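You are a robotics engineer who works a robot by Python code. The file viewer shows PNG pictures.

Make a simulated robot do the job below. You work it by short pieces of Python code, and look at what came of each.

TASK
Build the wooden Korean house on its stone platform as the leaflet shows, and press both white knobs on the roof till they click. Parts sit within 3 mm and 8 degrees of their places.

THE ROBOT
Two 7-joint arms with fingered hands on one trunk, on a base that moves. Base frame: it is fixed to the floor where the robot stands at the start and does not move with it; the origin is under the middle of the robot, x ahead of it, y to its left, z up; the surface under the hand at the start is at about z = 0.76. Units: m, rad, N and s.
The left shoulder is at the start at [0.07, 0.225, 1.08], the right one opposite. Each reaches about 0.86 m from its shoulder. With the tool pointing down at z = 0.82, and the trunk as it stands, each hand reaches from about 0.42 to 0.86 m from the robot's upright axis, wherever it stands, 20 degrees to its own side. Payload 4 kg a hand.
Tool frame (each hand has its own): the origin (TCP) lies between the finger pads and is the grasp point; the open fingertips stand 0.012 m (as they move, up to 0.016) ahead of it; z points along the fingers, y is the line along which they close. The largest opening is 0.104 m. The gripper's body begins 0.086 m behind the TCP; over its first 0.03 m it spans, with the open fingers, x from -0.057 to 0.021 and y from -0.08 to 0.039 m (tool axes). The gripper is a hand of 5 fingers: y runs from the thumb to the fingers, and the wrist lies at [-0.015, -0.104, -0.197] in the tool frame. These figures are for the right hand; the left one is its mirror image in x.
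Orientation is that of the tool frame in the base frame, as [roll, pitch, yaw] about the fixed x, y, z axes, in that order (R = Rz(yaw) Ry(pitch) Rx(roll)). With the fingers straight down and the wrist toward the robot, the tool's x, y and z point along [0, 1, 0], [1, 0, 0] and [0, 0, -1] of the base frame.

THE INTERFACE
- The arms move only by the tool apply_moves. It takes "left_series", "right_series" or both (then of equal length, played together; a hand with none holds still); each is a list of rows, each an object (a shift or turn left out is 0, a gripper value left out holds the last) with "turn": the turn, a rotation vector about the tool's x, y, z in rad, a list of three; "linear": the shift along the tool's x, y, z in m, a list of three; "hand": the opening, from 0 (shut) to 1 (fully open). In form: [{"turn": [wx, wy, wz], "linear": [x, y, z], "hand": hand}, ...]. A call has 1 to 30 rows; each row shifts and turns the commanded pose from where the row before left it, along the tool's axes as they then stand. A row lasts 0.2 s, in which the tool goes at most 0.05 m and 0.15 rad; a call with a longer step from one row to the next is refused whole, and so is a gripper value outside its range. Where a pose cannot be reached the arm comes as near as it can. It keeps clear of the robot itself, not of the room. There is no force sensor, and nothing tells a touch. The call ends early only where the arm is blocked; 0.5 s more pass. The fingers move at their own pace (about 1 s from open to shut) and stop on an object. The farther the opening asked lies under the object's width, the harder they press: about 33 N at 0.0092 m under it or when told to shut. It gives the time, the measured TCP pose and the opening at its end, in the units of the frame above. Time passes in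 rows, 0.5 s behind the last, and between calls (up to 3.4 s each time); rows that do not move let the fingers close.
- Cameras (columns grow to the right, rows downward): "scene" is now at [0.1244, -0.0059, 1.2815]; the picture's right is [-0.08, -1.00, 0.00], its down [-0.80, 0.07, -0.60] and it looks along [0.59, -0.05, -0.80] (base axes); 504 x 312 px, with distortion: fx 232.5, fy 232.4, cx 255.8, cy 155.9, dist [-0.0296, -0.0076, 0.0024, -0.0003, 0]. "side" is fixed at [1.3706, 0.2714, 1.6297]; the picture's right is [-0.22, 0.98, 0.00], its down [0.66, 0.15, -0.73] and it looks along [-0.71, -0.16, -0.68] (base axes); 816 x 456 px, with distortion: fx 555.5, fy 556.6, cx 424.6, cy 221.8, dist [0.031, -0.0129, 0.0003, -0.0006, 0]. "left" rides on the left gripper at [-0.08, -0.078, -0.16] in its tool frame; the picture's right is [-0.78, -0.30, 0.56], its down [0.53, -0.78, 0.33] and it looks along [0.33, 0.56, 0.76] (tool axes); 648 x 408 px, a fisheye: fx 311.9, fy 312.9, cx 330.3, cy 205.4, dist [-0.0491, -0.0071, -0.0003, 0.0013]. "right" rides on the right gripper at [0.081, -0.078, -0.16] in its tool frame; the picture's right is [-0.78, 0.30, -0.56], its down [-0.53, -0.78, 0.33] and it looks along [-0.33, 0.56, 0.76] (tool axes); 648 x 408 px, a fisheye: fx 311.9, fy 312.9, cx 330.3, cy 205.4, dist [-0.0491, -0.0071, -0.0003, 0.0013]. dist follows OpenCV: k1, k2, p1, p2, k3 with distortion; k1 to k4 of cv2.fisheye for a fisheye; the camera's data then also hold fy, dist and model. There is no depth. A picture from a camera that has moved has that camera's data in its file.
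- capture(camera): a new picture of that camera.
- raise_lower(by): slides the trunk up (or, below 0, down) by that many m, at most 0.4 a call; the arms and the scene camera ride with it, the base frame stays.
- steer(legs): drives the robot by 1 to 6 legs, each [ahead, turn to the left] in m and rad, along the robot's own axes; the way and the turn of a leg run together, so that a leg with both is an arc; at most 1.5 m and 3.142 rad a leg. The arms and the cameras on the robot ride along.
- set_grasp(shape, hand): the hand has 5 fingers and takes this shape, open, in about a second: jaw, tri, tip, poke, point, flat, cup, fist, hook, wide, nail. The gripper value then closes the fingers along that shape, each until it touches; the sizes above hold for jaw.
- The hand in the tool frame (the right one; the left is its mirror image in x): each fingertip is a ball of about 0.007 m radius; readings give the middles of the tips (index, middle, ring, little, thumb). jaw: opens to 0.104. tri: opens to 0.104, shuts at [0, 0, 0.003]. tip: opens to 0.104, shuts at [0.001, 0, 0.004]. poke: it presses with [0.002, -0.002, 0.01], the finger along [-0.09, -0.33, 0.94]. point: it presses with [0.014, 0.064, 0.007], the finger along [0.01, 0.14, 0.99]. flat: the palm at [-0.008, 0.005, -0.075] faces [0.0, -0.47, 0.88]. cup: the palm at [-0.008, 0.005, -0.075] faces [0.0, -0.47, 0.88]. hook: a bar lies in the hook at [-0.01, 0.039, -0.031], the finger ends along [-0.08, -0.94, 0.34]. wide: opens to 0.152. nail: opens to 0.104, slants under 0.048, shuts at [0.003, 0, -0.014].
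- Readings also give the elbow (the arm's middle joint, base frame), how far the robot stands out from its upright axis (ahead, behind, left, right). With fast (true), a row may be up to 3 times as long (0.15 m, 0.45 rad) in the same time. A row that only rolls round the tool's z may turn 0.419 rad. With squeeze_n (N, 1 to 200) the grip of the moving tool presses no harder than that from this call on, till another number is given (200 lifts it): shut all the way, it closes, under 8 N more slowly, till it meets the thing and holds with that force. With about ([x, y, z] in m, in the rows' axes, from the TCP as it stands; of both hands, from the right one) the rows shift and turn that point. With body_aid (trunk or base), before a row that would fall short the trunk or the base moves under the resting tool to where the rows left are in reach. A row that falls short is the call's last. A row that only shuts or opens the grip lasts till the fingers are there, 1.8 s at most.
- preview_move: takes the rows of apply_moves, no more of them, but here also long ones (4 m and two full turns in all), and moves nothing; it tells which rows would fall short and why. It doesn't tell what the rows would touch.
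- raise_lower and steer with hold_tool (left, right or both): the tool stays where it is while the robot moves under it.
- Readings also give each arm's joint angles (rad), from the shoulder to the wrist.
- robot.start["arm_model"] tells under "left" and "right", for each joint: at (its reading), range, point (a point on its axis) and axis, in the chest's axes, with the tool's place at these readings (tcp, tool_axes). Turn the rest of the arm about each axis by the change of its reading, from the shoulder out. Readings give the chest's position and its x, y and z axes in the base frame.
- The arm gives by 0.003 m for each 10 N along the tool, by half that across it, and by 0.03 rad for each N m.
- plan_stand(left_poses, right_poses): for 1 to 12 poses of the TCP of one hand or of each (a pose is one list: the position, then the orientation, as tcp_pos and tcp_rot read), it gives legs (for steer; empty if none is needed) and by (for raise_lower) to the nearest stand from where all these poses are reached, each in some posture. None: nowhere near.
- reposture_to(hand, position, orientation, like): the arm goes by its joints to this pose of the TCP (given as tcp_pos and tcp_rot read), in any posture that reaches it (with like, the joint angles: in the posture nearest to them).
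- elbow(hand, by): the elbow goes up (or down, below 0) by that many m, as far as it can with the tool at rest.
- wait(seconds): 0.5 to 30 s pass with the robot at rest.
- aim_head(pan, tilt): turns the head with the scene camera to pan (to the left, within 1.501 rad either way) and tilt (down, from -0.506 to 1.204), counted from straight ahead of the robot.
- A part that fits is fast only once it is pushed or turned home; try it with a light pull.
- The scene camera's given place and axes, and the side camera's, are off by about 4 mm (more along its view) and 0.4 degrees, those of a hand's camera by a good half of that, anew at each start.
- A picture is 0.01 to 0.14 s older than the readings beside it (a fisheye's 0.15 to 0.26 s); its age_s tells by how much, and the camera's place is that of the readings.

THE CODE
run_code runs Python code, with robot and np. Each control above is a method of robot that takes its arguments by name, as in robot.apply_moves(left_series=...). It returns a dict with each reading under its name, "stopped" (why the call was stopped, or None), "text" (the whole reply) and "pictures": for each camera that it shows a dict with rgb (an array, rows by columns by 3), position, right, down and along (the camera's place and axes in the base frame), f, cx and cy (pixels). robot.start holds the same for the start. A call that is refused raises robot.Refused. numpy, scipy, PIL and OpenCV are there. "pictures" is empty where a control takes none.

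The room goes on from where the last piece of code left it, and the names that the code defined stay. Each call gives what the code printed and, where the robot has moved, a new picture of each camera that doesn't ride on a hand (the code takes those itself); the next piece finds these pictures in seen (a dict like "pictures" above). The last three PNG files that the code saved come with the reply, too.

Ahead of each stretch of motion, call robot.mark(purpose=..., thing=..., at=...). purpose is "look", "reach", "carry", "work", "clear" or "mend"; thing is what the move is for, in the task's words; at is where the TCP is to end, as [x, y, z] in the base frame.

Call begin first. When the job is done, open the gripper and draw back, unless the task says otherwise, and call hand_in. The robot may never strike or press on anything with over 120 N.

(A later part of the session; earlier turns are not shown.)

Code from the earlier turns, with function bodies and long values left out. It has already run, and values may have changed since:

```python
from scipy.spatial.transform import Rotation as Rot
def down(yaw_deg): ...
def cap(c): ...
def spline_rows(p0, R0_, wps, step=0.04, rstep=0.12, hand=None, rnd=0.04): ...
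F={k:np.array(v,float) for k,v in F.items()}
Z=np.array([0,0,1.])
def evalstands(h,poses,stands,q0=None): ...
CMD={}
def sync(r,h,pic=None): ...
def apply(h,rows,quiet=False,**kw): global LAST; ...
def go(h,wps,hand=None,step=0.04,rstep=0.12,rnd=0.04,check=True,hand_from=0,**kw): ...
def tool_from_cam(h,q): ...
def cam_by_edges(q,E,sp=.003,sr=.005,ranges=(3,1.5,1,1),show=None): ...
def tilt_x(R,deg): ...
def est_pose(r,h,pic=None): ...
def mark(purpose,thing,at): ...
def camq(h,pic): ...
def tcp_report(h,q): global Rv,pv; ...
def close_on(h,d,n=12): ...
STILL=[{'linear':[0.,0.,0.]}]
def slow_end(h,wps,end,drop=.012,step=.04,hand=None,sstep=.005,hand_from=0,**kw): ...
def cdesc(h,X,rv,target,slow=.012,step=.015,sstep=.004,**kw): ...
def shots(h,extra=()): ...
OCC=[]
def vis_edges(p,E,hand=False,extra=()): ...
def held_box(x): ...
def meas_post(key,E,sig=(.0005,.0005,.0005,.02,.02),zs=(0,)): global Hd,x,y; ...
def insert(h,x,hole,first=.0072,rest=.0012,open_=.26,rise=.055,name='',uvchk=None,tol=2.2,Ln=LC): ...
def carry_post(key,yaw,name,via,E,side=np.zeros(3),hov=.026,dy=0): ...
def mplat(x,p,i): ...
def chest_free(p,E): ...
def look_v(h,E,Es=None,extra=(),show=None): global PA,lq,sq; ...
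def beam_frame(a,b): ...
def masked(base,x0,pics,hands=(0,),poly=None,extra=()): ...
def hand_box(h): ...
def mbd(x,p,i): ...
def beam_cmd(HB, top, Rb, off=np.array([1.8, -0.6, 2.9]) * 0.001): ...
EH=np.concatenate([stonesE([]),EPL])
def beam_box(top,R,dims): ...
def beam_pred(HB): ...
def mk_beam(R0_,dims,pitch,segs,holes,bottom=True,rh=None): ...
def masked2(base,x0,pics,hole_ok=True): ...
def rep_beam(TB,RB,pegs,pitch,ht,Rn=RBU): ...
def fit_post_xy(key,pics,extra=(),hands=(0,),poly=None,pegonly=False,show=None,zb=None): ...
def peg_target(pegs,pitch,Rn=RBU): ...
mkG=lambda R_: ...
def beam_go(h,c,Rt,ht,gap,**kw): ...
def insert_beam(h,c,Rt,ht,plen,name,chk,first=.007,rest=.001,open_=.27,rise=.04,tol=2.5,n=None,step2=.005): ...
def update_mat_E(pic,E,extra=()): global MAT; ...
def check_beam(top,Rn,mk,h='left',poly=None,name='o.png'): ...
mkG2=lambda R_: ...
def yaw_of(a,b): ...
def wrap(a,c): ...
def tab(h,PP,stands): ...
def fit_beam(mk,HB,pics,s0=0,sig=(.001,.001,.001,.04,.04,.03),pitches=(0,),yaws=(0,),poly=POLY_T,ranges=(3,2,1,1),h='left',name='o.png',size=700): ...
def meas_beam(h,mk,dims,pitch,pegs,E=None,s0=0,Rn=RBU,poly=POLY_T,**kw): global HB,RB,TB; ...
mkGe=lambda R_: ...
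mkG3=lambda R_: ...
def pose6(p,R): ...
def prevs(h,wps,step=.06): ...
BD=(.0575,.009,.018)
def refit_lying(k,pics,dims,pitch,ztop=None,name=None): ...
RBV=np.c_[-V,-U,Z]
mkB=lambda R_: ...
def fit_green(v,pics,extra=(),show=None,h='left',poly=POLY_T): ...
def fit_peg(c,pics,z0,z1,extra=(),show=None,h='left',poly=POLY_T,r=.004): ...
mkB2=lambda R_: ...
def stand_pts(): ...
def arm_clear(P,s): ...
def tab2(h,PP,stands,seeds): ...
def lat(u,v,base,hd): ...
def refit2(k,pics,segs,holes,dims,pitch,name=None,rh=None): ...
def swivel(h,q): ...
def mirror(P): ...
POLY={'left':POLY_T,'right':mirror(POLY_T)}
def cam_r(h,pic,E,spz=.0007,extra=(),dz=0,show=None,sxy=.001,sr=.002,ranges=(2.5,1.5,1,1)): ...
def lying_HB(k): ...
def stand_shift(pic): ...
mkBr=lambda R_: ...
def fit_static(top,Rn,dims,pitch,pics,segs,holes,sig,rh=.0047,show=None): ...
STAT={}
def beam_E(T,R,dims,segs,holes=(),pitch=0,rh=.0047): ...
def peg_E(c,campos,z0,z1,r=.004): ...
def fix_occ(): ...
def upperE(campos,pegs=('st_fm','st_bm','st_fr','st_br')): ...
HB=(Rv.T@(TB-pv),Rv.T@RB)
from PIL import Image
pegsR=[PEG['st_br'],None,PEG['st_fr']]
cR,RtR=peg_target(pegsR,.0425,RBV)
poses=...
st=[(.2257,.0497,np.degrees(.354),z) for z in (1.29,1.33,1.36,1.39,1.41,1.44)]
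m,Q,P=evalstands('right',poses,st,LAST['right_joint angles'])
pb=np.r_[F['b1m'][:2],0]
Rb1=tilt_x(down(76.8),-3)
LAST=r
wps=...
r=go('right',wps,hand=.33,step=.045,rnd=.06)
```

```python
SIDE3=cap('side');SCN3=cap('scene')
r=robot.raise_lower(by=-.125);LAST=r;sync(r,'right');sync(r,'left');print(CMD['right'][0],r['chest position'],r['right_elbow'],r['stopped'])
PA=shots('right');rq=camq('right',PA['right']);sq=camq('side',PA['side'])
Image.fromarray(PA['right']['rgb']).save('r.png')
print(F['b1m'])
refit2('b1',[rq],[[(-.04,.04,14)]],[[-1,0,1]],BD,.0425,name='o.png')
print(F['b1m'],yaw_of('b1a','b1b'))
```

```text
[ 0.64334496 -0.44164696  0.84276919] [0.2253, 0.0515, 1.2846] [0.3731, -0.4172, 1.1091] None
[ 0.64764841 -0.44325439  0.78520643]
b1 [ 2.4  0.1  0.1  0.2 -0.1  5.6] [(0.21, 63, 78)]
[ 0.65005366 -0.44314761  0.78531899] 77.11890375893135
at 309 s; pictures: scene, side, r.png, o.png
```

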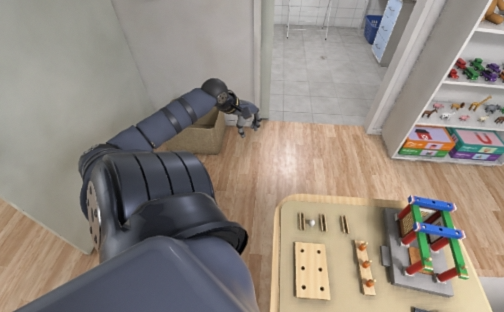

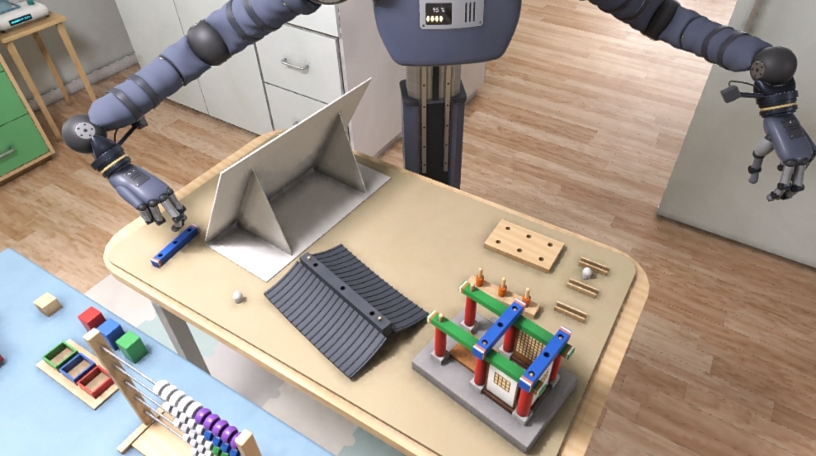

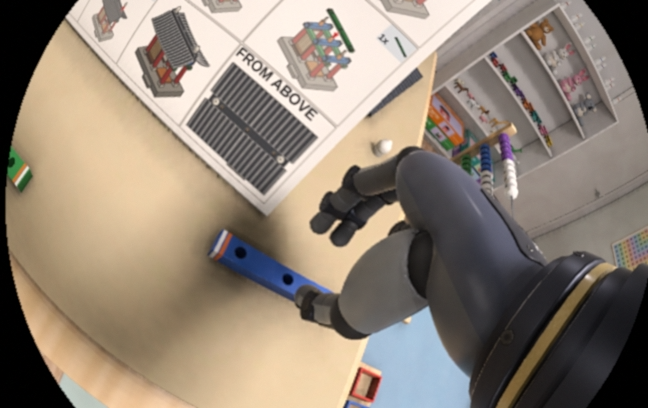

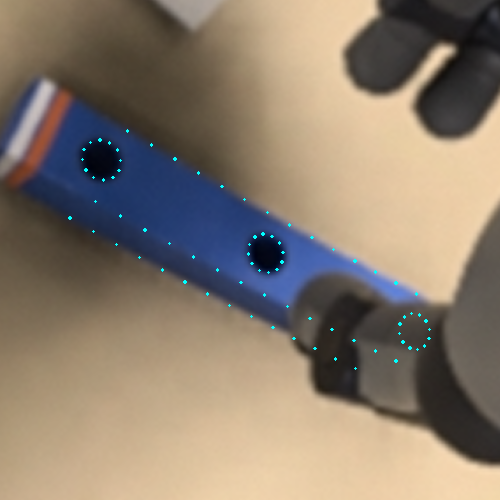

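```python
Rb1=tilt_x(down(yaw_of('b1a','b1b')),-3);pg=np.r_[F['b1m'][:2],.7872]
mark('reach','blue cross beam',pg)
r=slow_end('right',[(pg+Z*.035,Rb1)],(pg,Rb1),drop=.014,step=.02,sstep=.007)
pv,Rv=est_pose(r,'right');print(pv)
d=Rv.T@(np.r_[F['b1m'][:2],.7875]-pv);print('left to go',d*1000)
HB=lying_HB('b1');print(HB)
```

```text
t 310.4 cmd [ 0.6501 -0.4431  0.7872] dev(mm) [ 0.6  0.9 -0. ] rot(mrad) [-2. -2.  2.] open 0.0352 stopped None q [-0.4, 0.88, 0.53, 0.94, 1.69, -1.49, -2.0]
[ 0.65067435 -0.44228154  0.78718835]
left to go [ 0.41381751 -0.96455273 -0.36171672]
(array([ 0.00041818, -0.00107485,  0.0018165 ]), array([[ 0.99999492,  0.00248358, -0.002     ],
       [ 0.00258155, -0.99871713,  0.05057097],
       [-0.00187184, -0.05057588, -0.99871847]]))
at 310 s; pictures: scene, side
```

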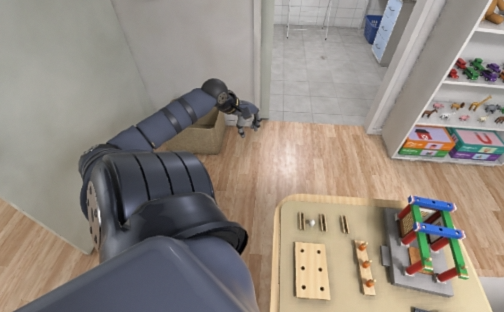

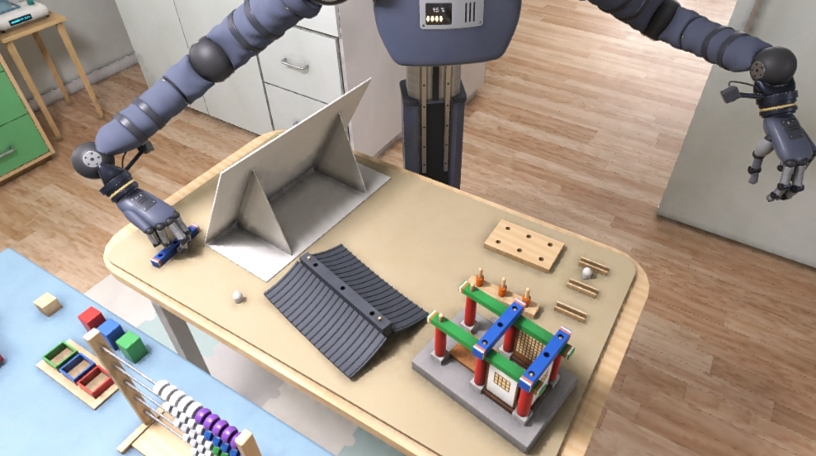

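```python
r=close_on('right',[0,0,0],n=16)
mark('carry','blue cross beam',np.r_[cR[:2],.9504])
p,R=CMD['right']
r=apply('right',spline_rows(p,R,[(p+Z*.02,R)],step=.01,rnd=0)+STILL)
PA=shots('right');Image.fromarray(PA['right']['rgb']).save('r.png')
lq=camq('right',PA['right']);sq=camq('side',PA['side']);pv,Rv=tool_from_cam('right',lq)
TB,RB=fit_beam(mkBr,HB,[lq],poly=POLY['right'],yaws=(0,-.03,.03),sig=(.0015,.0015,.001,.03,.03,.04))
print(Rv.T@(TB-pv),np.degrees(Rot.from_matrix(HB[1].T@Rv.T@RB).as_rotvec()))
```

```text
t 312.3 cmd [ 0.6501 -0.4431  0.7872] dev(mm) [ 0.4  0.7 -0.3] rot(mrad) [-2. -2.  2.] open 0.0123 stopped None q [-0.4, 0.88, 0.53, 0.94, 1.69, -1.49, -2.0]
  tips [[0.0092, 0.0141, 0.0041], [-0.0084, 0.0126, 0.0044], [-0.0253, -0.0075, -0.06], [-0.0366, -0.0071, -0.0665], [0.0007, -0.0142, 0.0034]] (array([0.00145252, 0.00100048]), np.float64(0.01521909676053065))
t 313.6 cmd [ 0.6501 -0.4431  0.8072] dev(mm) [-0.1  1.2 -0.9] rot(mrad) [-4. -1. -2.] open 0.0121 stopped None q [-0.46, 0.88, 0.58, 1.02, 1.7, -1.5, -1.95]
beam fit [-0.   0.7  0.2] [ 0.83  1.26 -1.25] [(0.19, 44, 47)] sd [ 0.3  0.3  0.5 12.  16.2 10.8]
[ 0.00059372 -0.00034078  0.00169911] [ 0.83223957  1.26078699 -1.24910398]
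at 314 s; pictures: scene, side, r.png, o.png
```

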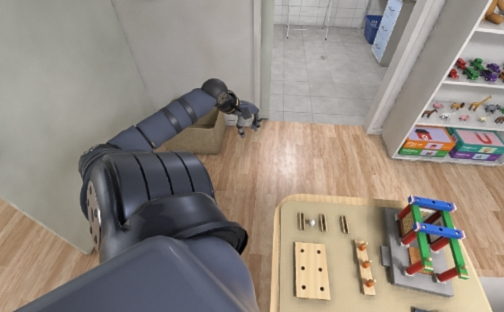

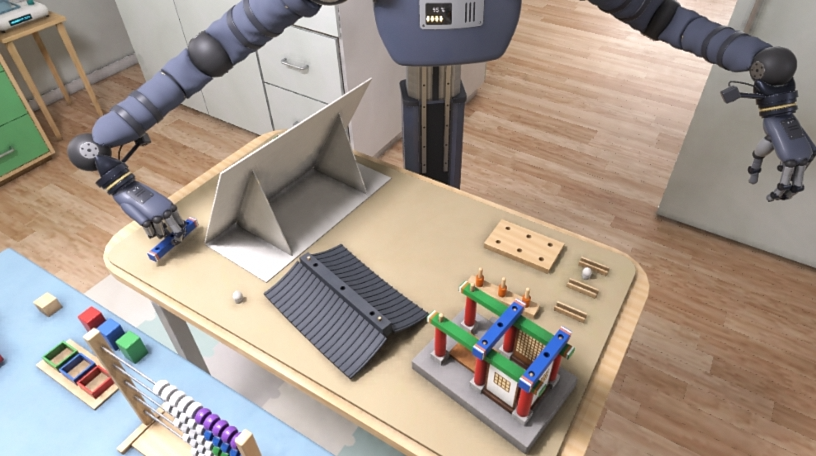

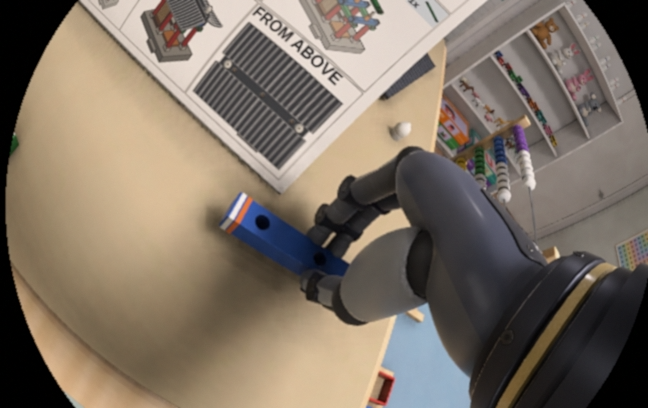

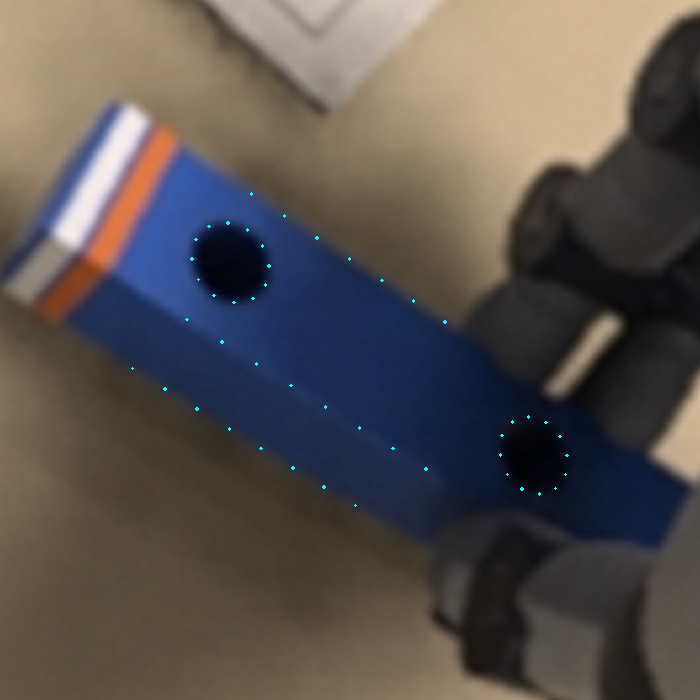

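```python
HB=(Rv.T@(TB-pv),Rv.T@RB)
r=robot.raise_lower(by=.125);LAST=r;sync(r,'right');sync(r,'left');print(CMD['right'][0],r['chest position'],r['right_elbow'],r['stopped'])
pe,Re=beam_cmd(HB,cR+Z*(.018+.016),RtR,off=np.array([4.2,.3,-2])*1e-3);print(pe,np.degrees(Rot.from_matrix(down(62).T@Re).as_rotvec()))
p,R=CMD['right']
wps=[(p+np.array([.01,-.005,.16]),R),(np.array([.76,-.22,1.11]),tilt_x(down(70),-3)),(np.array([.785,.05,1.10]),Re),(pe+Z*.05,Re)]
r=slow_end('right',wps,(pe,Re),drop=.016,step=.045,sstep=.008)
print(r['right_elbow'],r['chest position'],swivel('right',r['right_joint angles']))
stand_shift(cap('side'))
```

```text
[ 0.65040514 -0.44284001  0.930291  ] [0.2261, 0.0502, 1.409] [0.3917, -0.4089, 1.2211] None
[0.77469134 0.19323103 0.95263237] [-3.73283853  1.18295044 -1.44630422]
t 320.8 cmd [0.7747 0.1932 0.9526] dev(mm) [1.7 0.9 0.4] rot(mrad) [ 1.  8. -2.] open 0.0134 stopped None q [0.54, 0.35, -0.77, 1.43, 0.73, -0.91, -0.15]
[0.5682, -0.1705, 1.146] [0.226, 0.0503, 1.4095] (np.float64(42.0), np.float64(0.19), array([ 0.43,  0.07, -0.27]), array([ 0.17, -0.1 , -0.26]))
stand from start (mm) {'far base': None, 'far foot': [-15.0, 28.0], 'near top': None}
at 321 s; pictures: scene, side
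```

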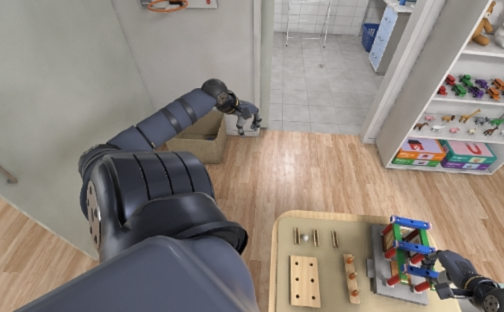

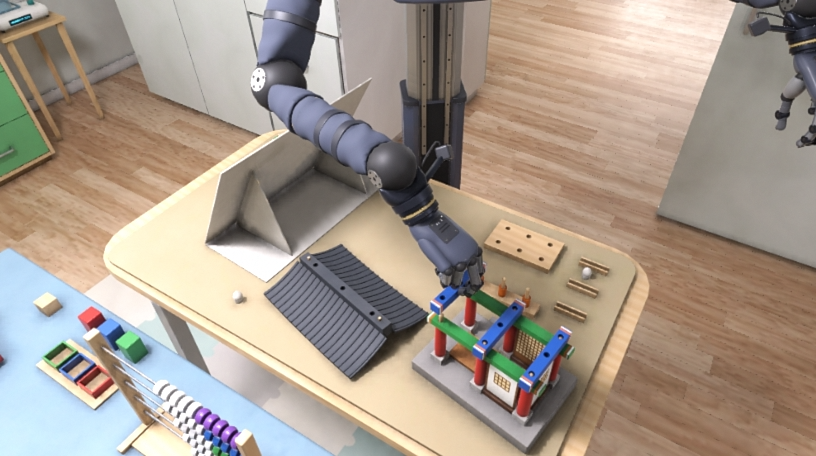

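```python
def meas_r(mk,dims,pitch,pegs,Rn,h='right',E=None,show=None,sxy=.002,spz=.0015,sr=.004,poly=None,**kw):
    global PA,lq,sq,TB,RB,HB
    PA=shots(h);s=camq('side',PA['side']);pg_,Rg_=est_pose(LAST,h)
    bb=beam_box(pg_+Rg_@HB[0],Rg_@HB[1],dims)
    EU=np.concatenate([EH,upperE(camq(h,PA[h])['position'])]) if E is None else E
    lq=cam_r(h,PA[h],EU,extra=bb,sxy=sxy,spz=spz,sr=sr,show=show,ranges=(4,2.5,1.5,1,1))
    p,R=CMD[h];hb=[(p+R@np.array([.015 if h=='left' else -.015,-.01,-.07]),R.T,np.array([.045,.06,.08]))]
    sq=cam_by_edges(s,vis_edges(s,EH,False,list(bb)+hb),sp=.001,sr=.0005);print('side',cam_by_edges.info)
    tcp_report(h,lq)
    TB,RB=fit_beam(mk,HB,[lq,sq],poly=POLY[h] if poly is None else poly,**kw);HB=(Rv.T@(TB-pv),Rv.T@RB)
    rep_beam(TB,RB,pegs,pitch,dims[2],Rn)
meas_r(mkBr,BD,.0425,pegsR,RBV,show='cam.png',yaws=(0,-.02,.02))
```

```text
right tcp shift [-0.8  2.1 -1.1] turn [-3.7 -3.  -1. ] [(0.21, 125, 146)]
side cam shift [-0.2 -0.1 -0.1] turn [-0.  -0.  -0.1] [(0.1, 86, 102)]
tcp [0.7756 0.1962 0.9519] minus cmd (mm) [ 0.9  3.  -0.7] [-3.   6.3 -3.9]
beam fit [ 0.4 -0.7  0.3] [-0.77  2.37 -2.22] [(0.14, 44, 47), (0.3, 27, 27)] sd [0.2 0.1 0.3 9.4 7.8 5.3]
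hole -1 off U,V (mm) -1.35 -2.93 above peg top 19.2
hole 1 off U,V (mm) 2.28 -2.66 above peg top 16.0
roll,pitch,yaw deg [-0.44  2.14 -2.37]
at 321 s; pictures: cam.png, o.png
```

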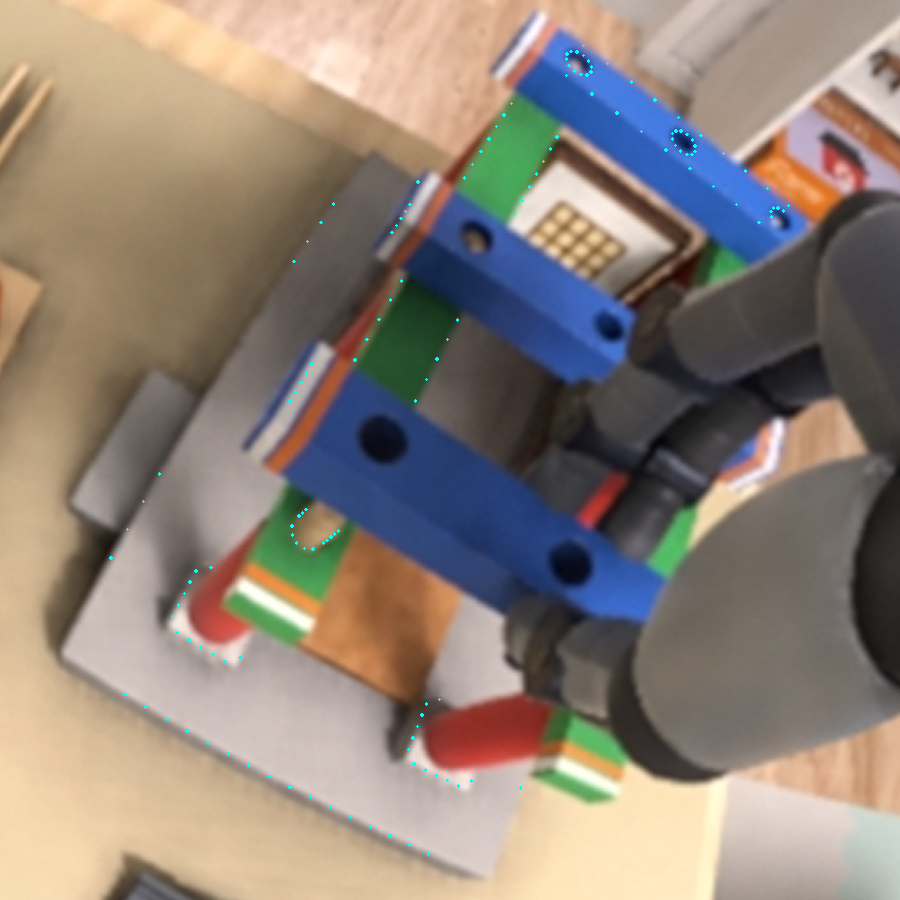

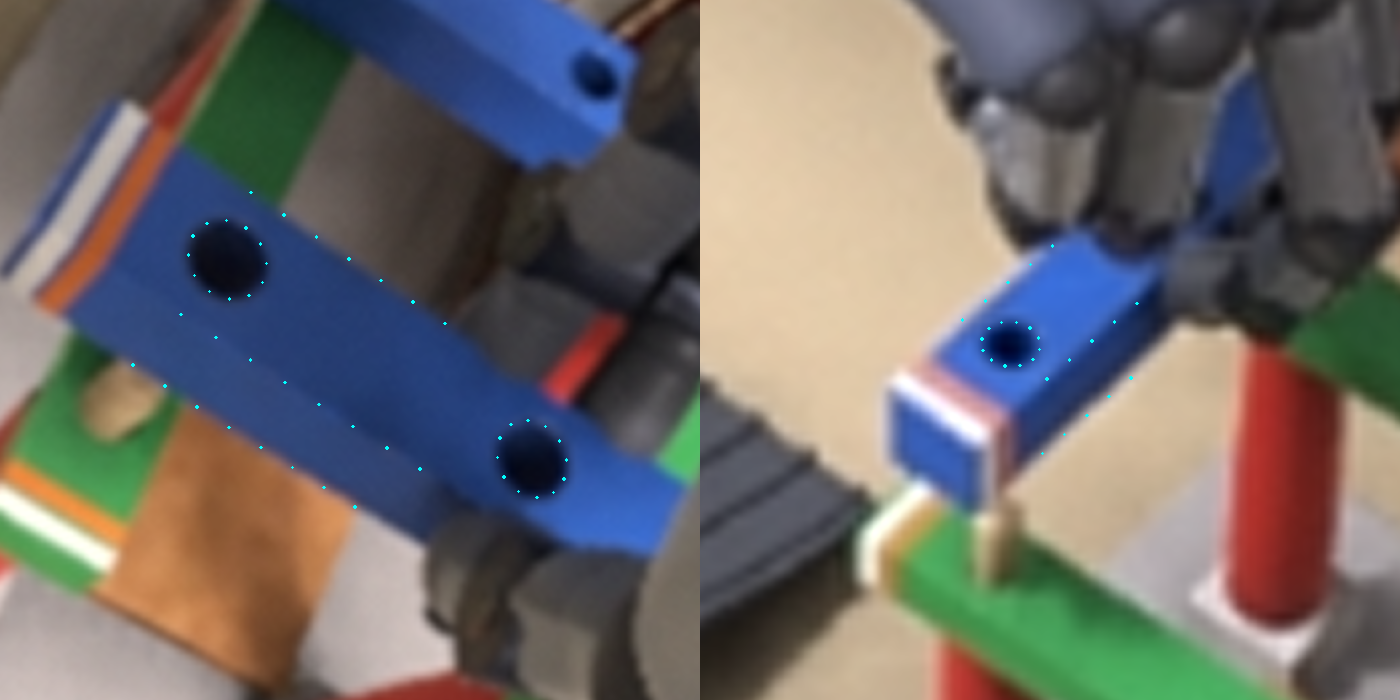

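```python
OCC[-1]=(STAT['xM'][0]-Z*.0092,OCC[-2][1],OCC[-2][2].copy())
mark('carry','blue cross beam',CMD['right'][0]-Z*.0135)
r=beam_go('right',cR,RtR,.018,.0045)
meas_r(mkBr,BD,.0425,pegsR,RBV,show='cam.png',yaws=(0,-.02,.02))
```

```text
t 322.2 cmd [0.7776 0.1913 0.9395] dev(mm) [ 1.  -0.5  0.5] rot(mrad) [-2.  0.  0.] open 0.0131 stopped None q [0.55, 0.35, -0.77, 1.35, 0.84, -0.89, -0.26]
right tcp shift [ 0.5  2.2 -0.2] turn [-6.9 -0.4 -3. ] [(0.21, 136, 156)]
side cam shift [-0.2 -0.1 -0.1] turn [-0. -0. -0.] [(0.1, 80, 98)]
tcp [0.7791 0.1929 0.9397] minus cmd (mm) [1.5 1.6 0.2] [-9.3  2.1 -3.2]
beam fit [ 0.6 -0.5 -0.5] [-0.3  -0.18  2.47] [(0.2, 47, 47), (0.3, 27, 27)] sd [0.2 0.1 0.3 8.8 8.5 5.2]
hole -1 off U,V (mm) 0.85 1.84 above peg top 5.0
hole 1 off U,V (mm) -2.85 2.06 above peg top 4.8
roll,pitch,yaw deg [-0.1   0.18  2.56]
at 322 s; pictures: scene, side, cam.png, o.png
```

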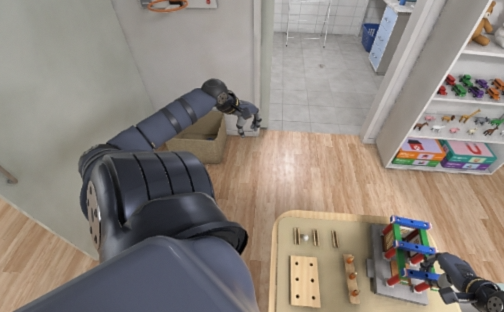

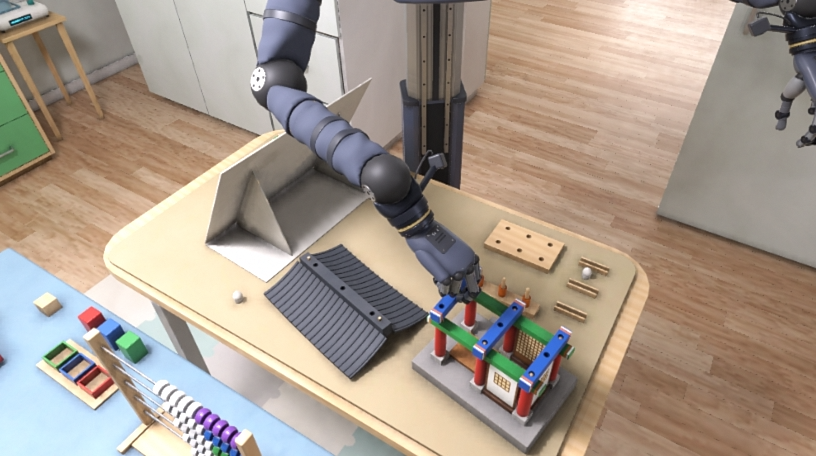

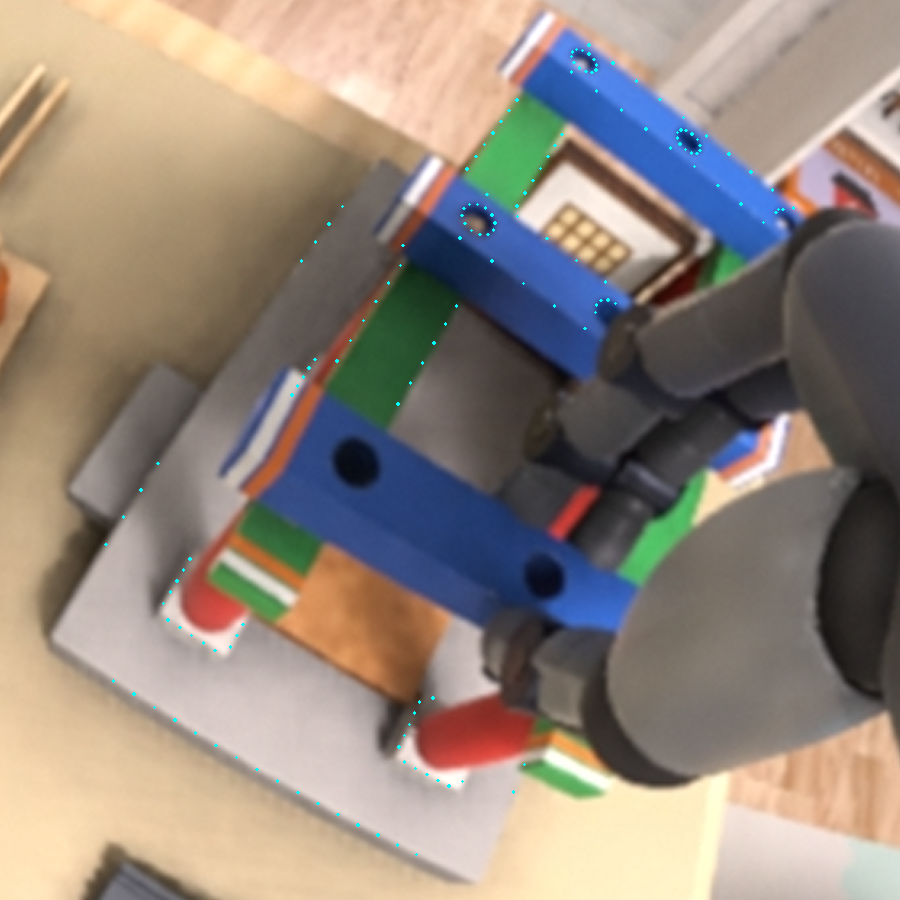

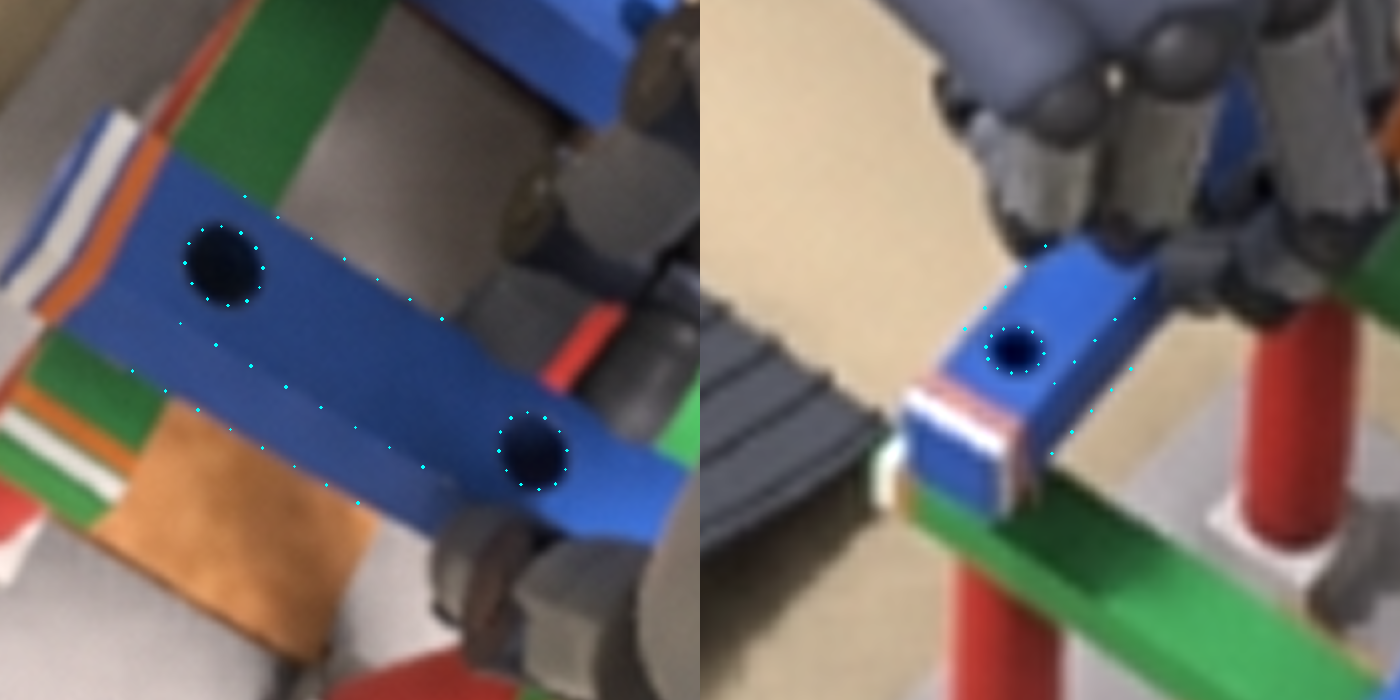

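```python
rv=Rot.from_matrix(RB@RtR.T).as_rotvec()
r=cdesc('right',TB-RB[:,2]*.018,rv*np.array([1,1,.75]),cR+Z*.0025)
meas_r(mkBr,BD,.0425,pegsR,RBV,yaws=(0,-.02,.02))
```

```text
t 323.3 cmd [0.7765 0.1931 0.9371] dev(mm) [1.5 0.3 1.4] rot(mrad) [-1.  5.  0.] open 0.0128 stopped None q [0.55, 0.34, -0.77, 1.35, 0.8, -0.88, -0.22]
right tcp shift [-0.5  3.  -0.5] turn [-6.1  1.7 -2.5] [(0.2, 147, 160)]
side cam shift [-0.1 -0.1 -0. ] turn [-0.  -0.  -0.1] [(0.1, 82, 98)]
tcp [0.7775 0.1964 0.9379] minus cmd (mm) [1.  3.3 0.8] [-7.5  5.3 -2.8]
beam fit [ 0.3  0.1 -0.6] [0.77 0.18 0.05] [(0.19, 46, 47), (0.29, 27, 27)] sd [0.2 0.1 0.3 9.2 8.5 5.2]
hole -1 off U,V (mm) 1.73 -1.1 above peg top 2.5
hole 1 off U,V (mm) 0.69 -0.96 above peg top 2.5
roll,pitch,yaw deg [ 0.76 -0.    0.77]
at 323 s; pictures: scene, side, o.png
```

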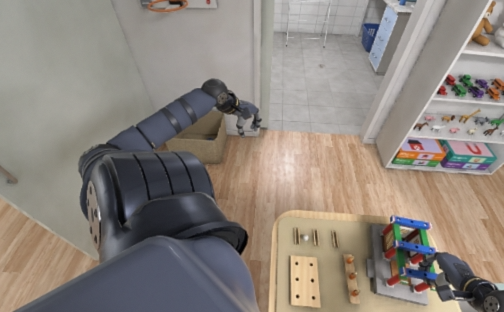

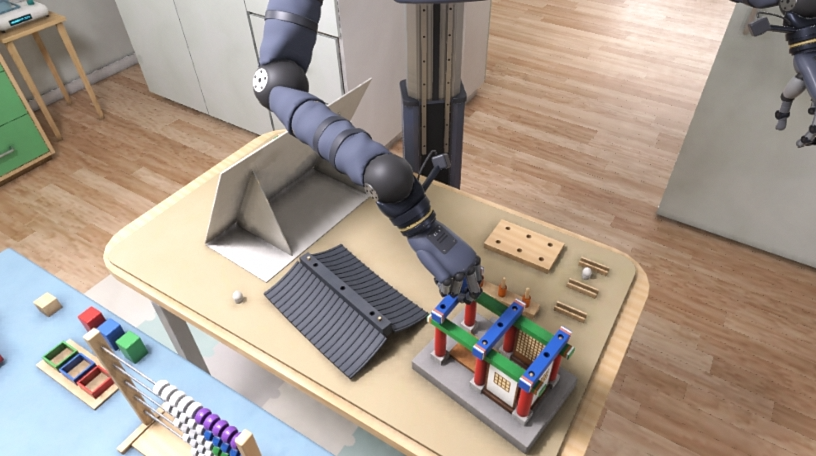

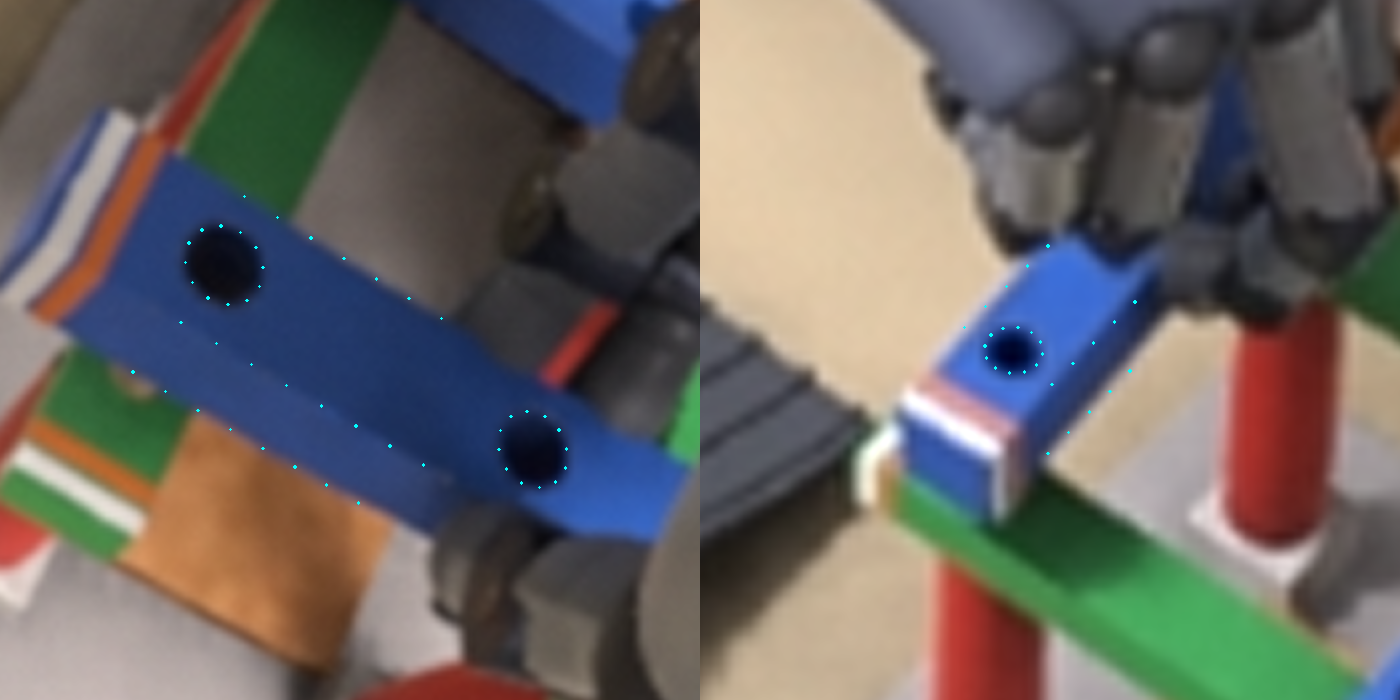

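```python
bot=TB-RB[:,2]*.018;cc=cR.copy();cc[:2]+=.45*(bot-cR)[:2]
mark('carry','blue cross beam',CMD['right'][0]-Z*.017)
ok=insert_beam('right',cc,RtR,.018,.0155,'blue cross beam',[TB+RB[:,0]*.0425],first=.006,rise=.035)
print(ok)
PA=shots('right');Image.fromarray(PA['right']['rgb']).save('r.png');stand_shift(PA['side'])
```

```text
t 324.3 cmd [0.7766 0.1921 0.9286] dev(mm) [1.1 0.3 2. ] rot(mrad) [ 2.  7. -1.] open 0.0129 stopped None q [0.53, 0.34, -0.77, 1.34, 0.8, -0.86, -0.22]
extra dz 0.7 shift px [([0.28999999165534973, -0.8899999856948853], 0.973)]
t 324.9 cmd [0.7766 0.1921 0.9201] dev(mm) [1.9 1.8 7.4] rot(mrad) [ 3.  3. -0.] open 0.0126 stopped None q [0.53, 0.33, -0.77, 1.32, 0.81, -0.84, -0.24]
extra dz 6.0
NOT DOWN
False
stand from start (mm) {'far base': [-10.0, 26.0], 'far foot': [-15.0, 28.0], 'near top': None}
at 325 s; pictures: scene, side, r.png
```

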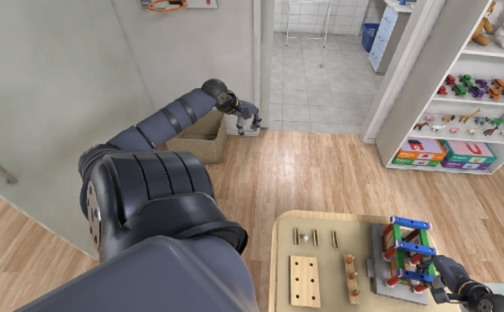

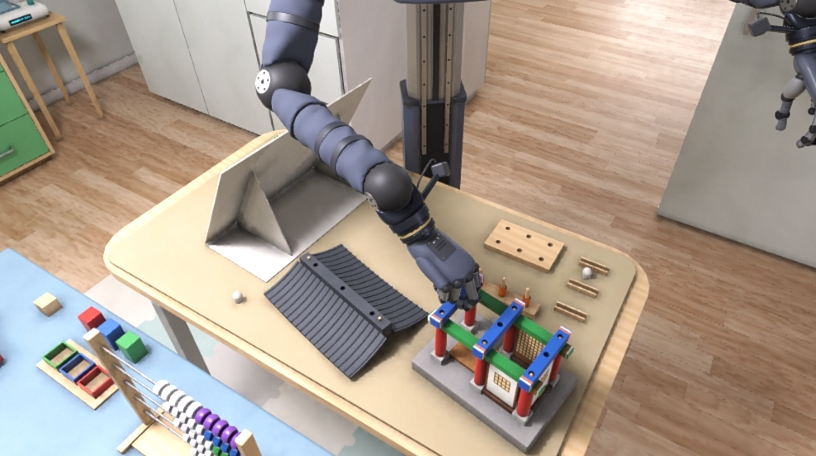

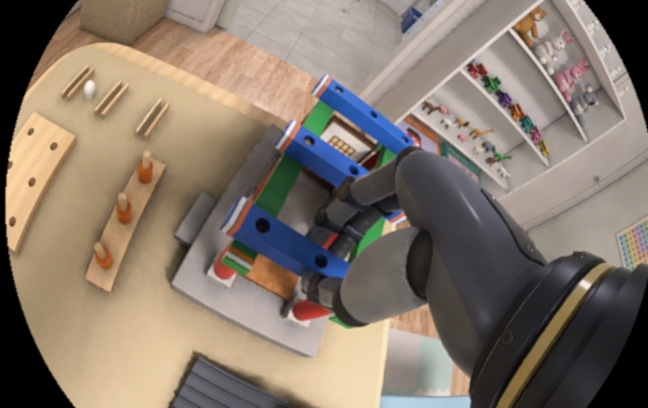

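```python
meas_r(mkBr,BD,.0425,pegsR,RBV,yaws=(0,-.02,.02),pitches=(0,-.03,.03),show='cam.png')
print(LAST['right_fingertips'],LAST['right_elbow'])
crop_=PA['side']['rgb'][270:370,400:520];Image.fromarray(crop_).resize((960,800),Image.BICUBIC).save('s.png')
```

```text
right tcp shift [-1.8  0.7 -0.1] turn [-15.6   7.5  -3.5] [(0.22, 100, 170)]
side cam shift [-0.1 -0.  -0.1] turn [-0. -0.  0.] [(0.1, 81, 97)]
tcp [0.7766 0.1947 0.9274] minus cmd (mm) [0.  2.6 7.3] [-15.9  13.3  -3.7]
beam fit [ 0.2  0.8 -0.8] [-0.41 -2.16  1.11] [(0.21, 44, 47), (0.27, 23, 27)] sd [0.2 0.1 0.4 9.6 8.4 5.2]
hole -1 off U,V (mm) 1.08 -2.11 above peg top -10.6
hole 1 off U,V (mm) -0.76 -1.88 above peg top -7.1
roll,pitch,yaw deg [ 0.46 -2.35  1.32]
[[0.008, 0.013, 0.0036], [-0.0088, 0.0129, 0.0035], [-0.0248, -0.0051, -0.0646], [-0.0366, -0.0062, -0.0711], [-0.001, -0.014, 0.0031]] [0.5647, -0.1651, 1.1446]
at 325 s; pictures: cam.png, o.png, s.png
```

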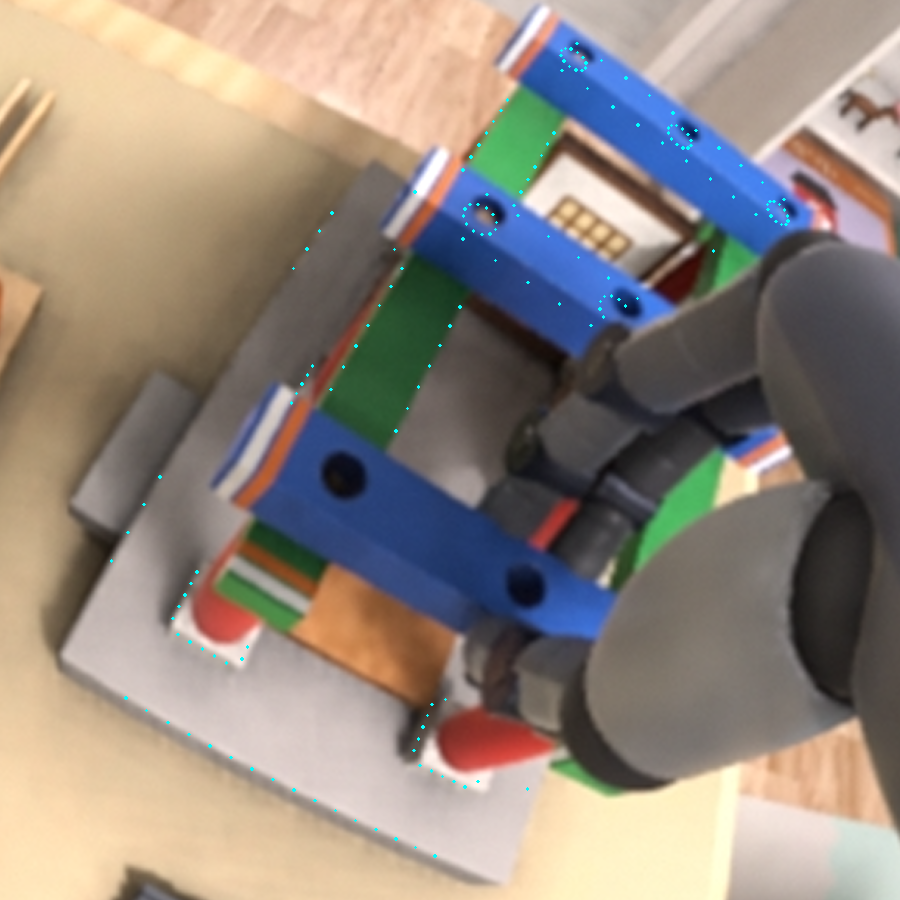

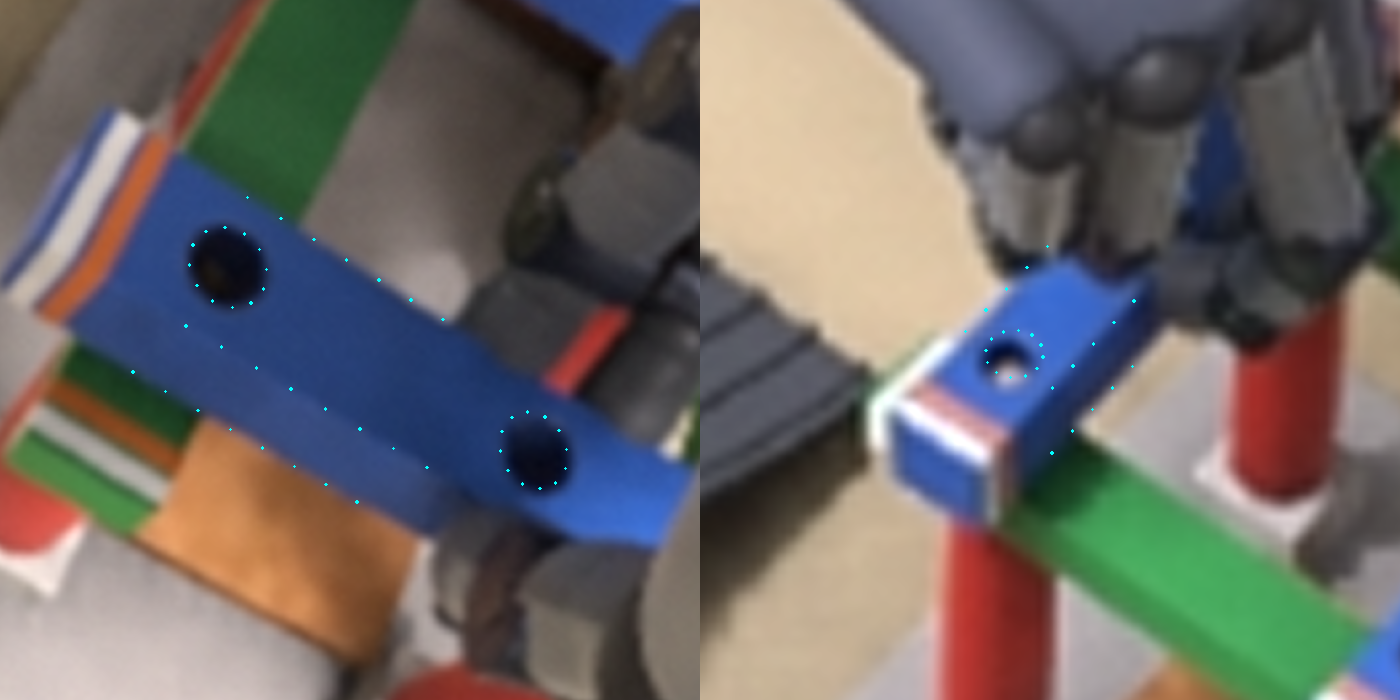

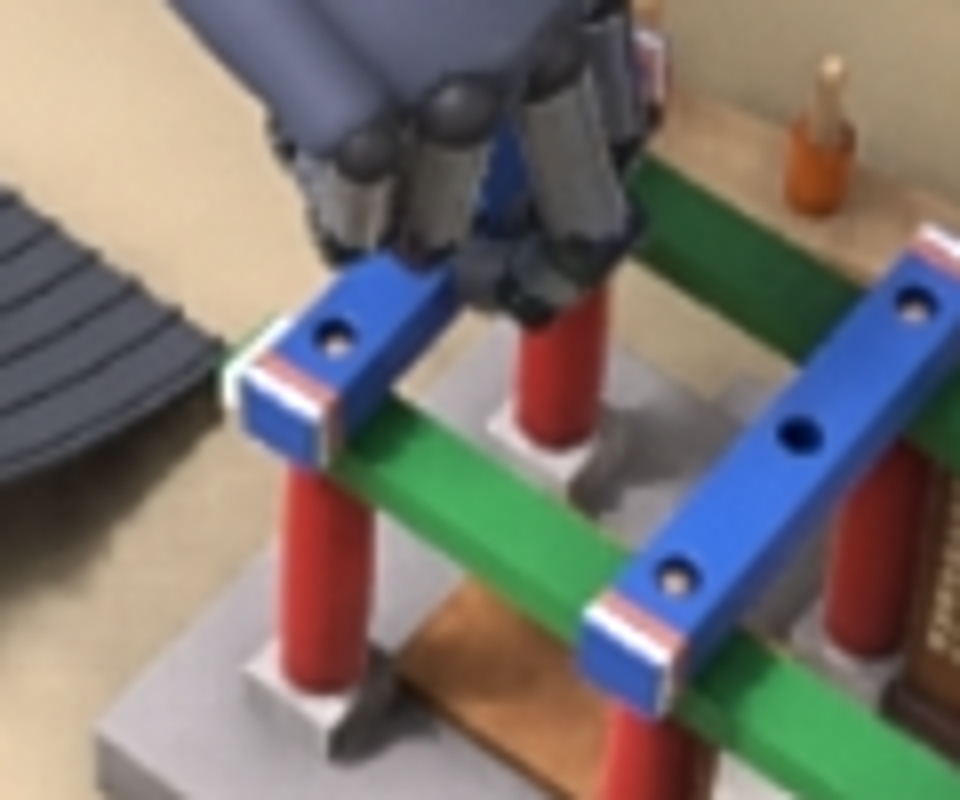

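```python
p,R=CMD['right']
mark('mend','blue cross beam',p+Z*.006)
r=apply('right',[{'linear':[float(v) for v in R.T@(Z*.0055)]},{'hand':.27}]+STILL)
PA=shots('right');Image.fromarray(PA['right']['rgb'][60:380,140:460]).resize((900,900),Image.BICUBIC).save('r.png')
Image.fromarray(PA['side']['rgb'][270:370,400:520]).resize((960,800),Image.BICUBIC).save('s.png')
```

```text
t 327.1 cmd [0.7766 0.1921 0.9256] dev(mm) [1.4 0.4 0.2] rot(mrad) [ 1.  8. -1.] open 0.0283 stopped None q [0.53, 0.34, -0.77, 1.32, 0.8, -0.85, -0.23]
at 327 s; pictures: scene, side, r.png, s.png
```

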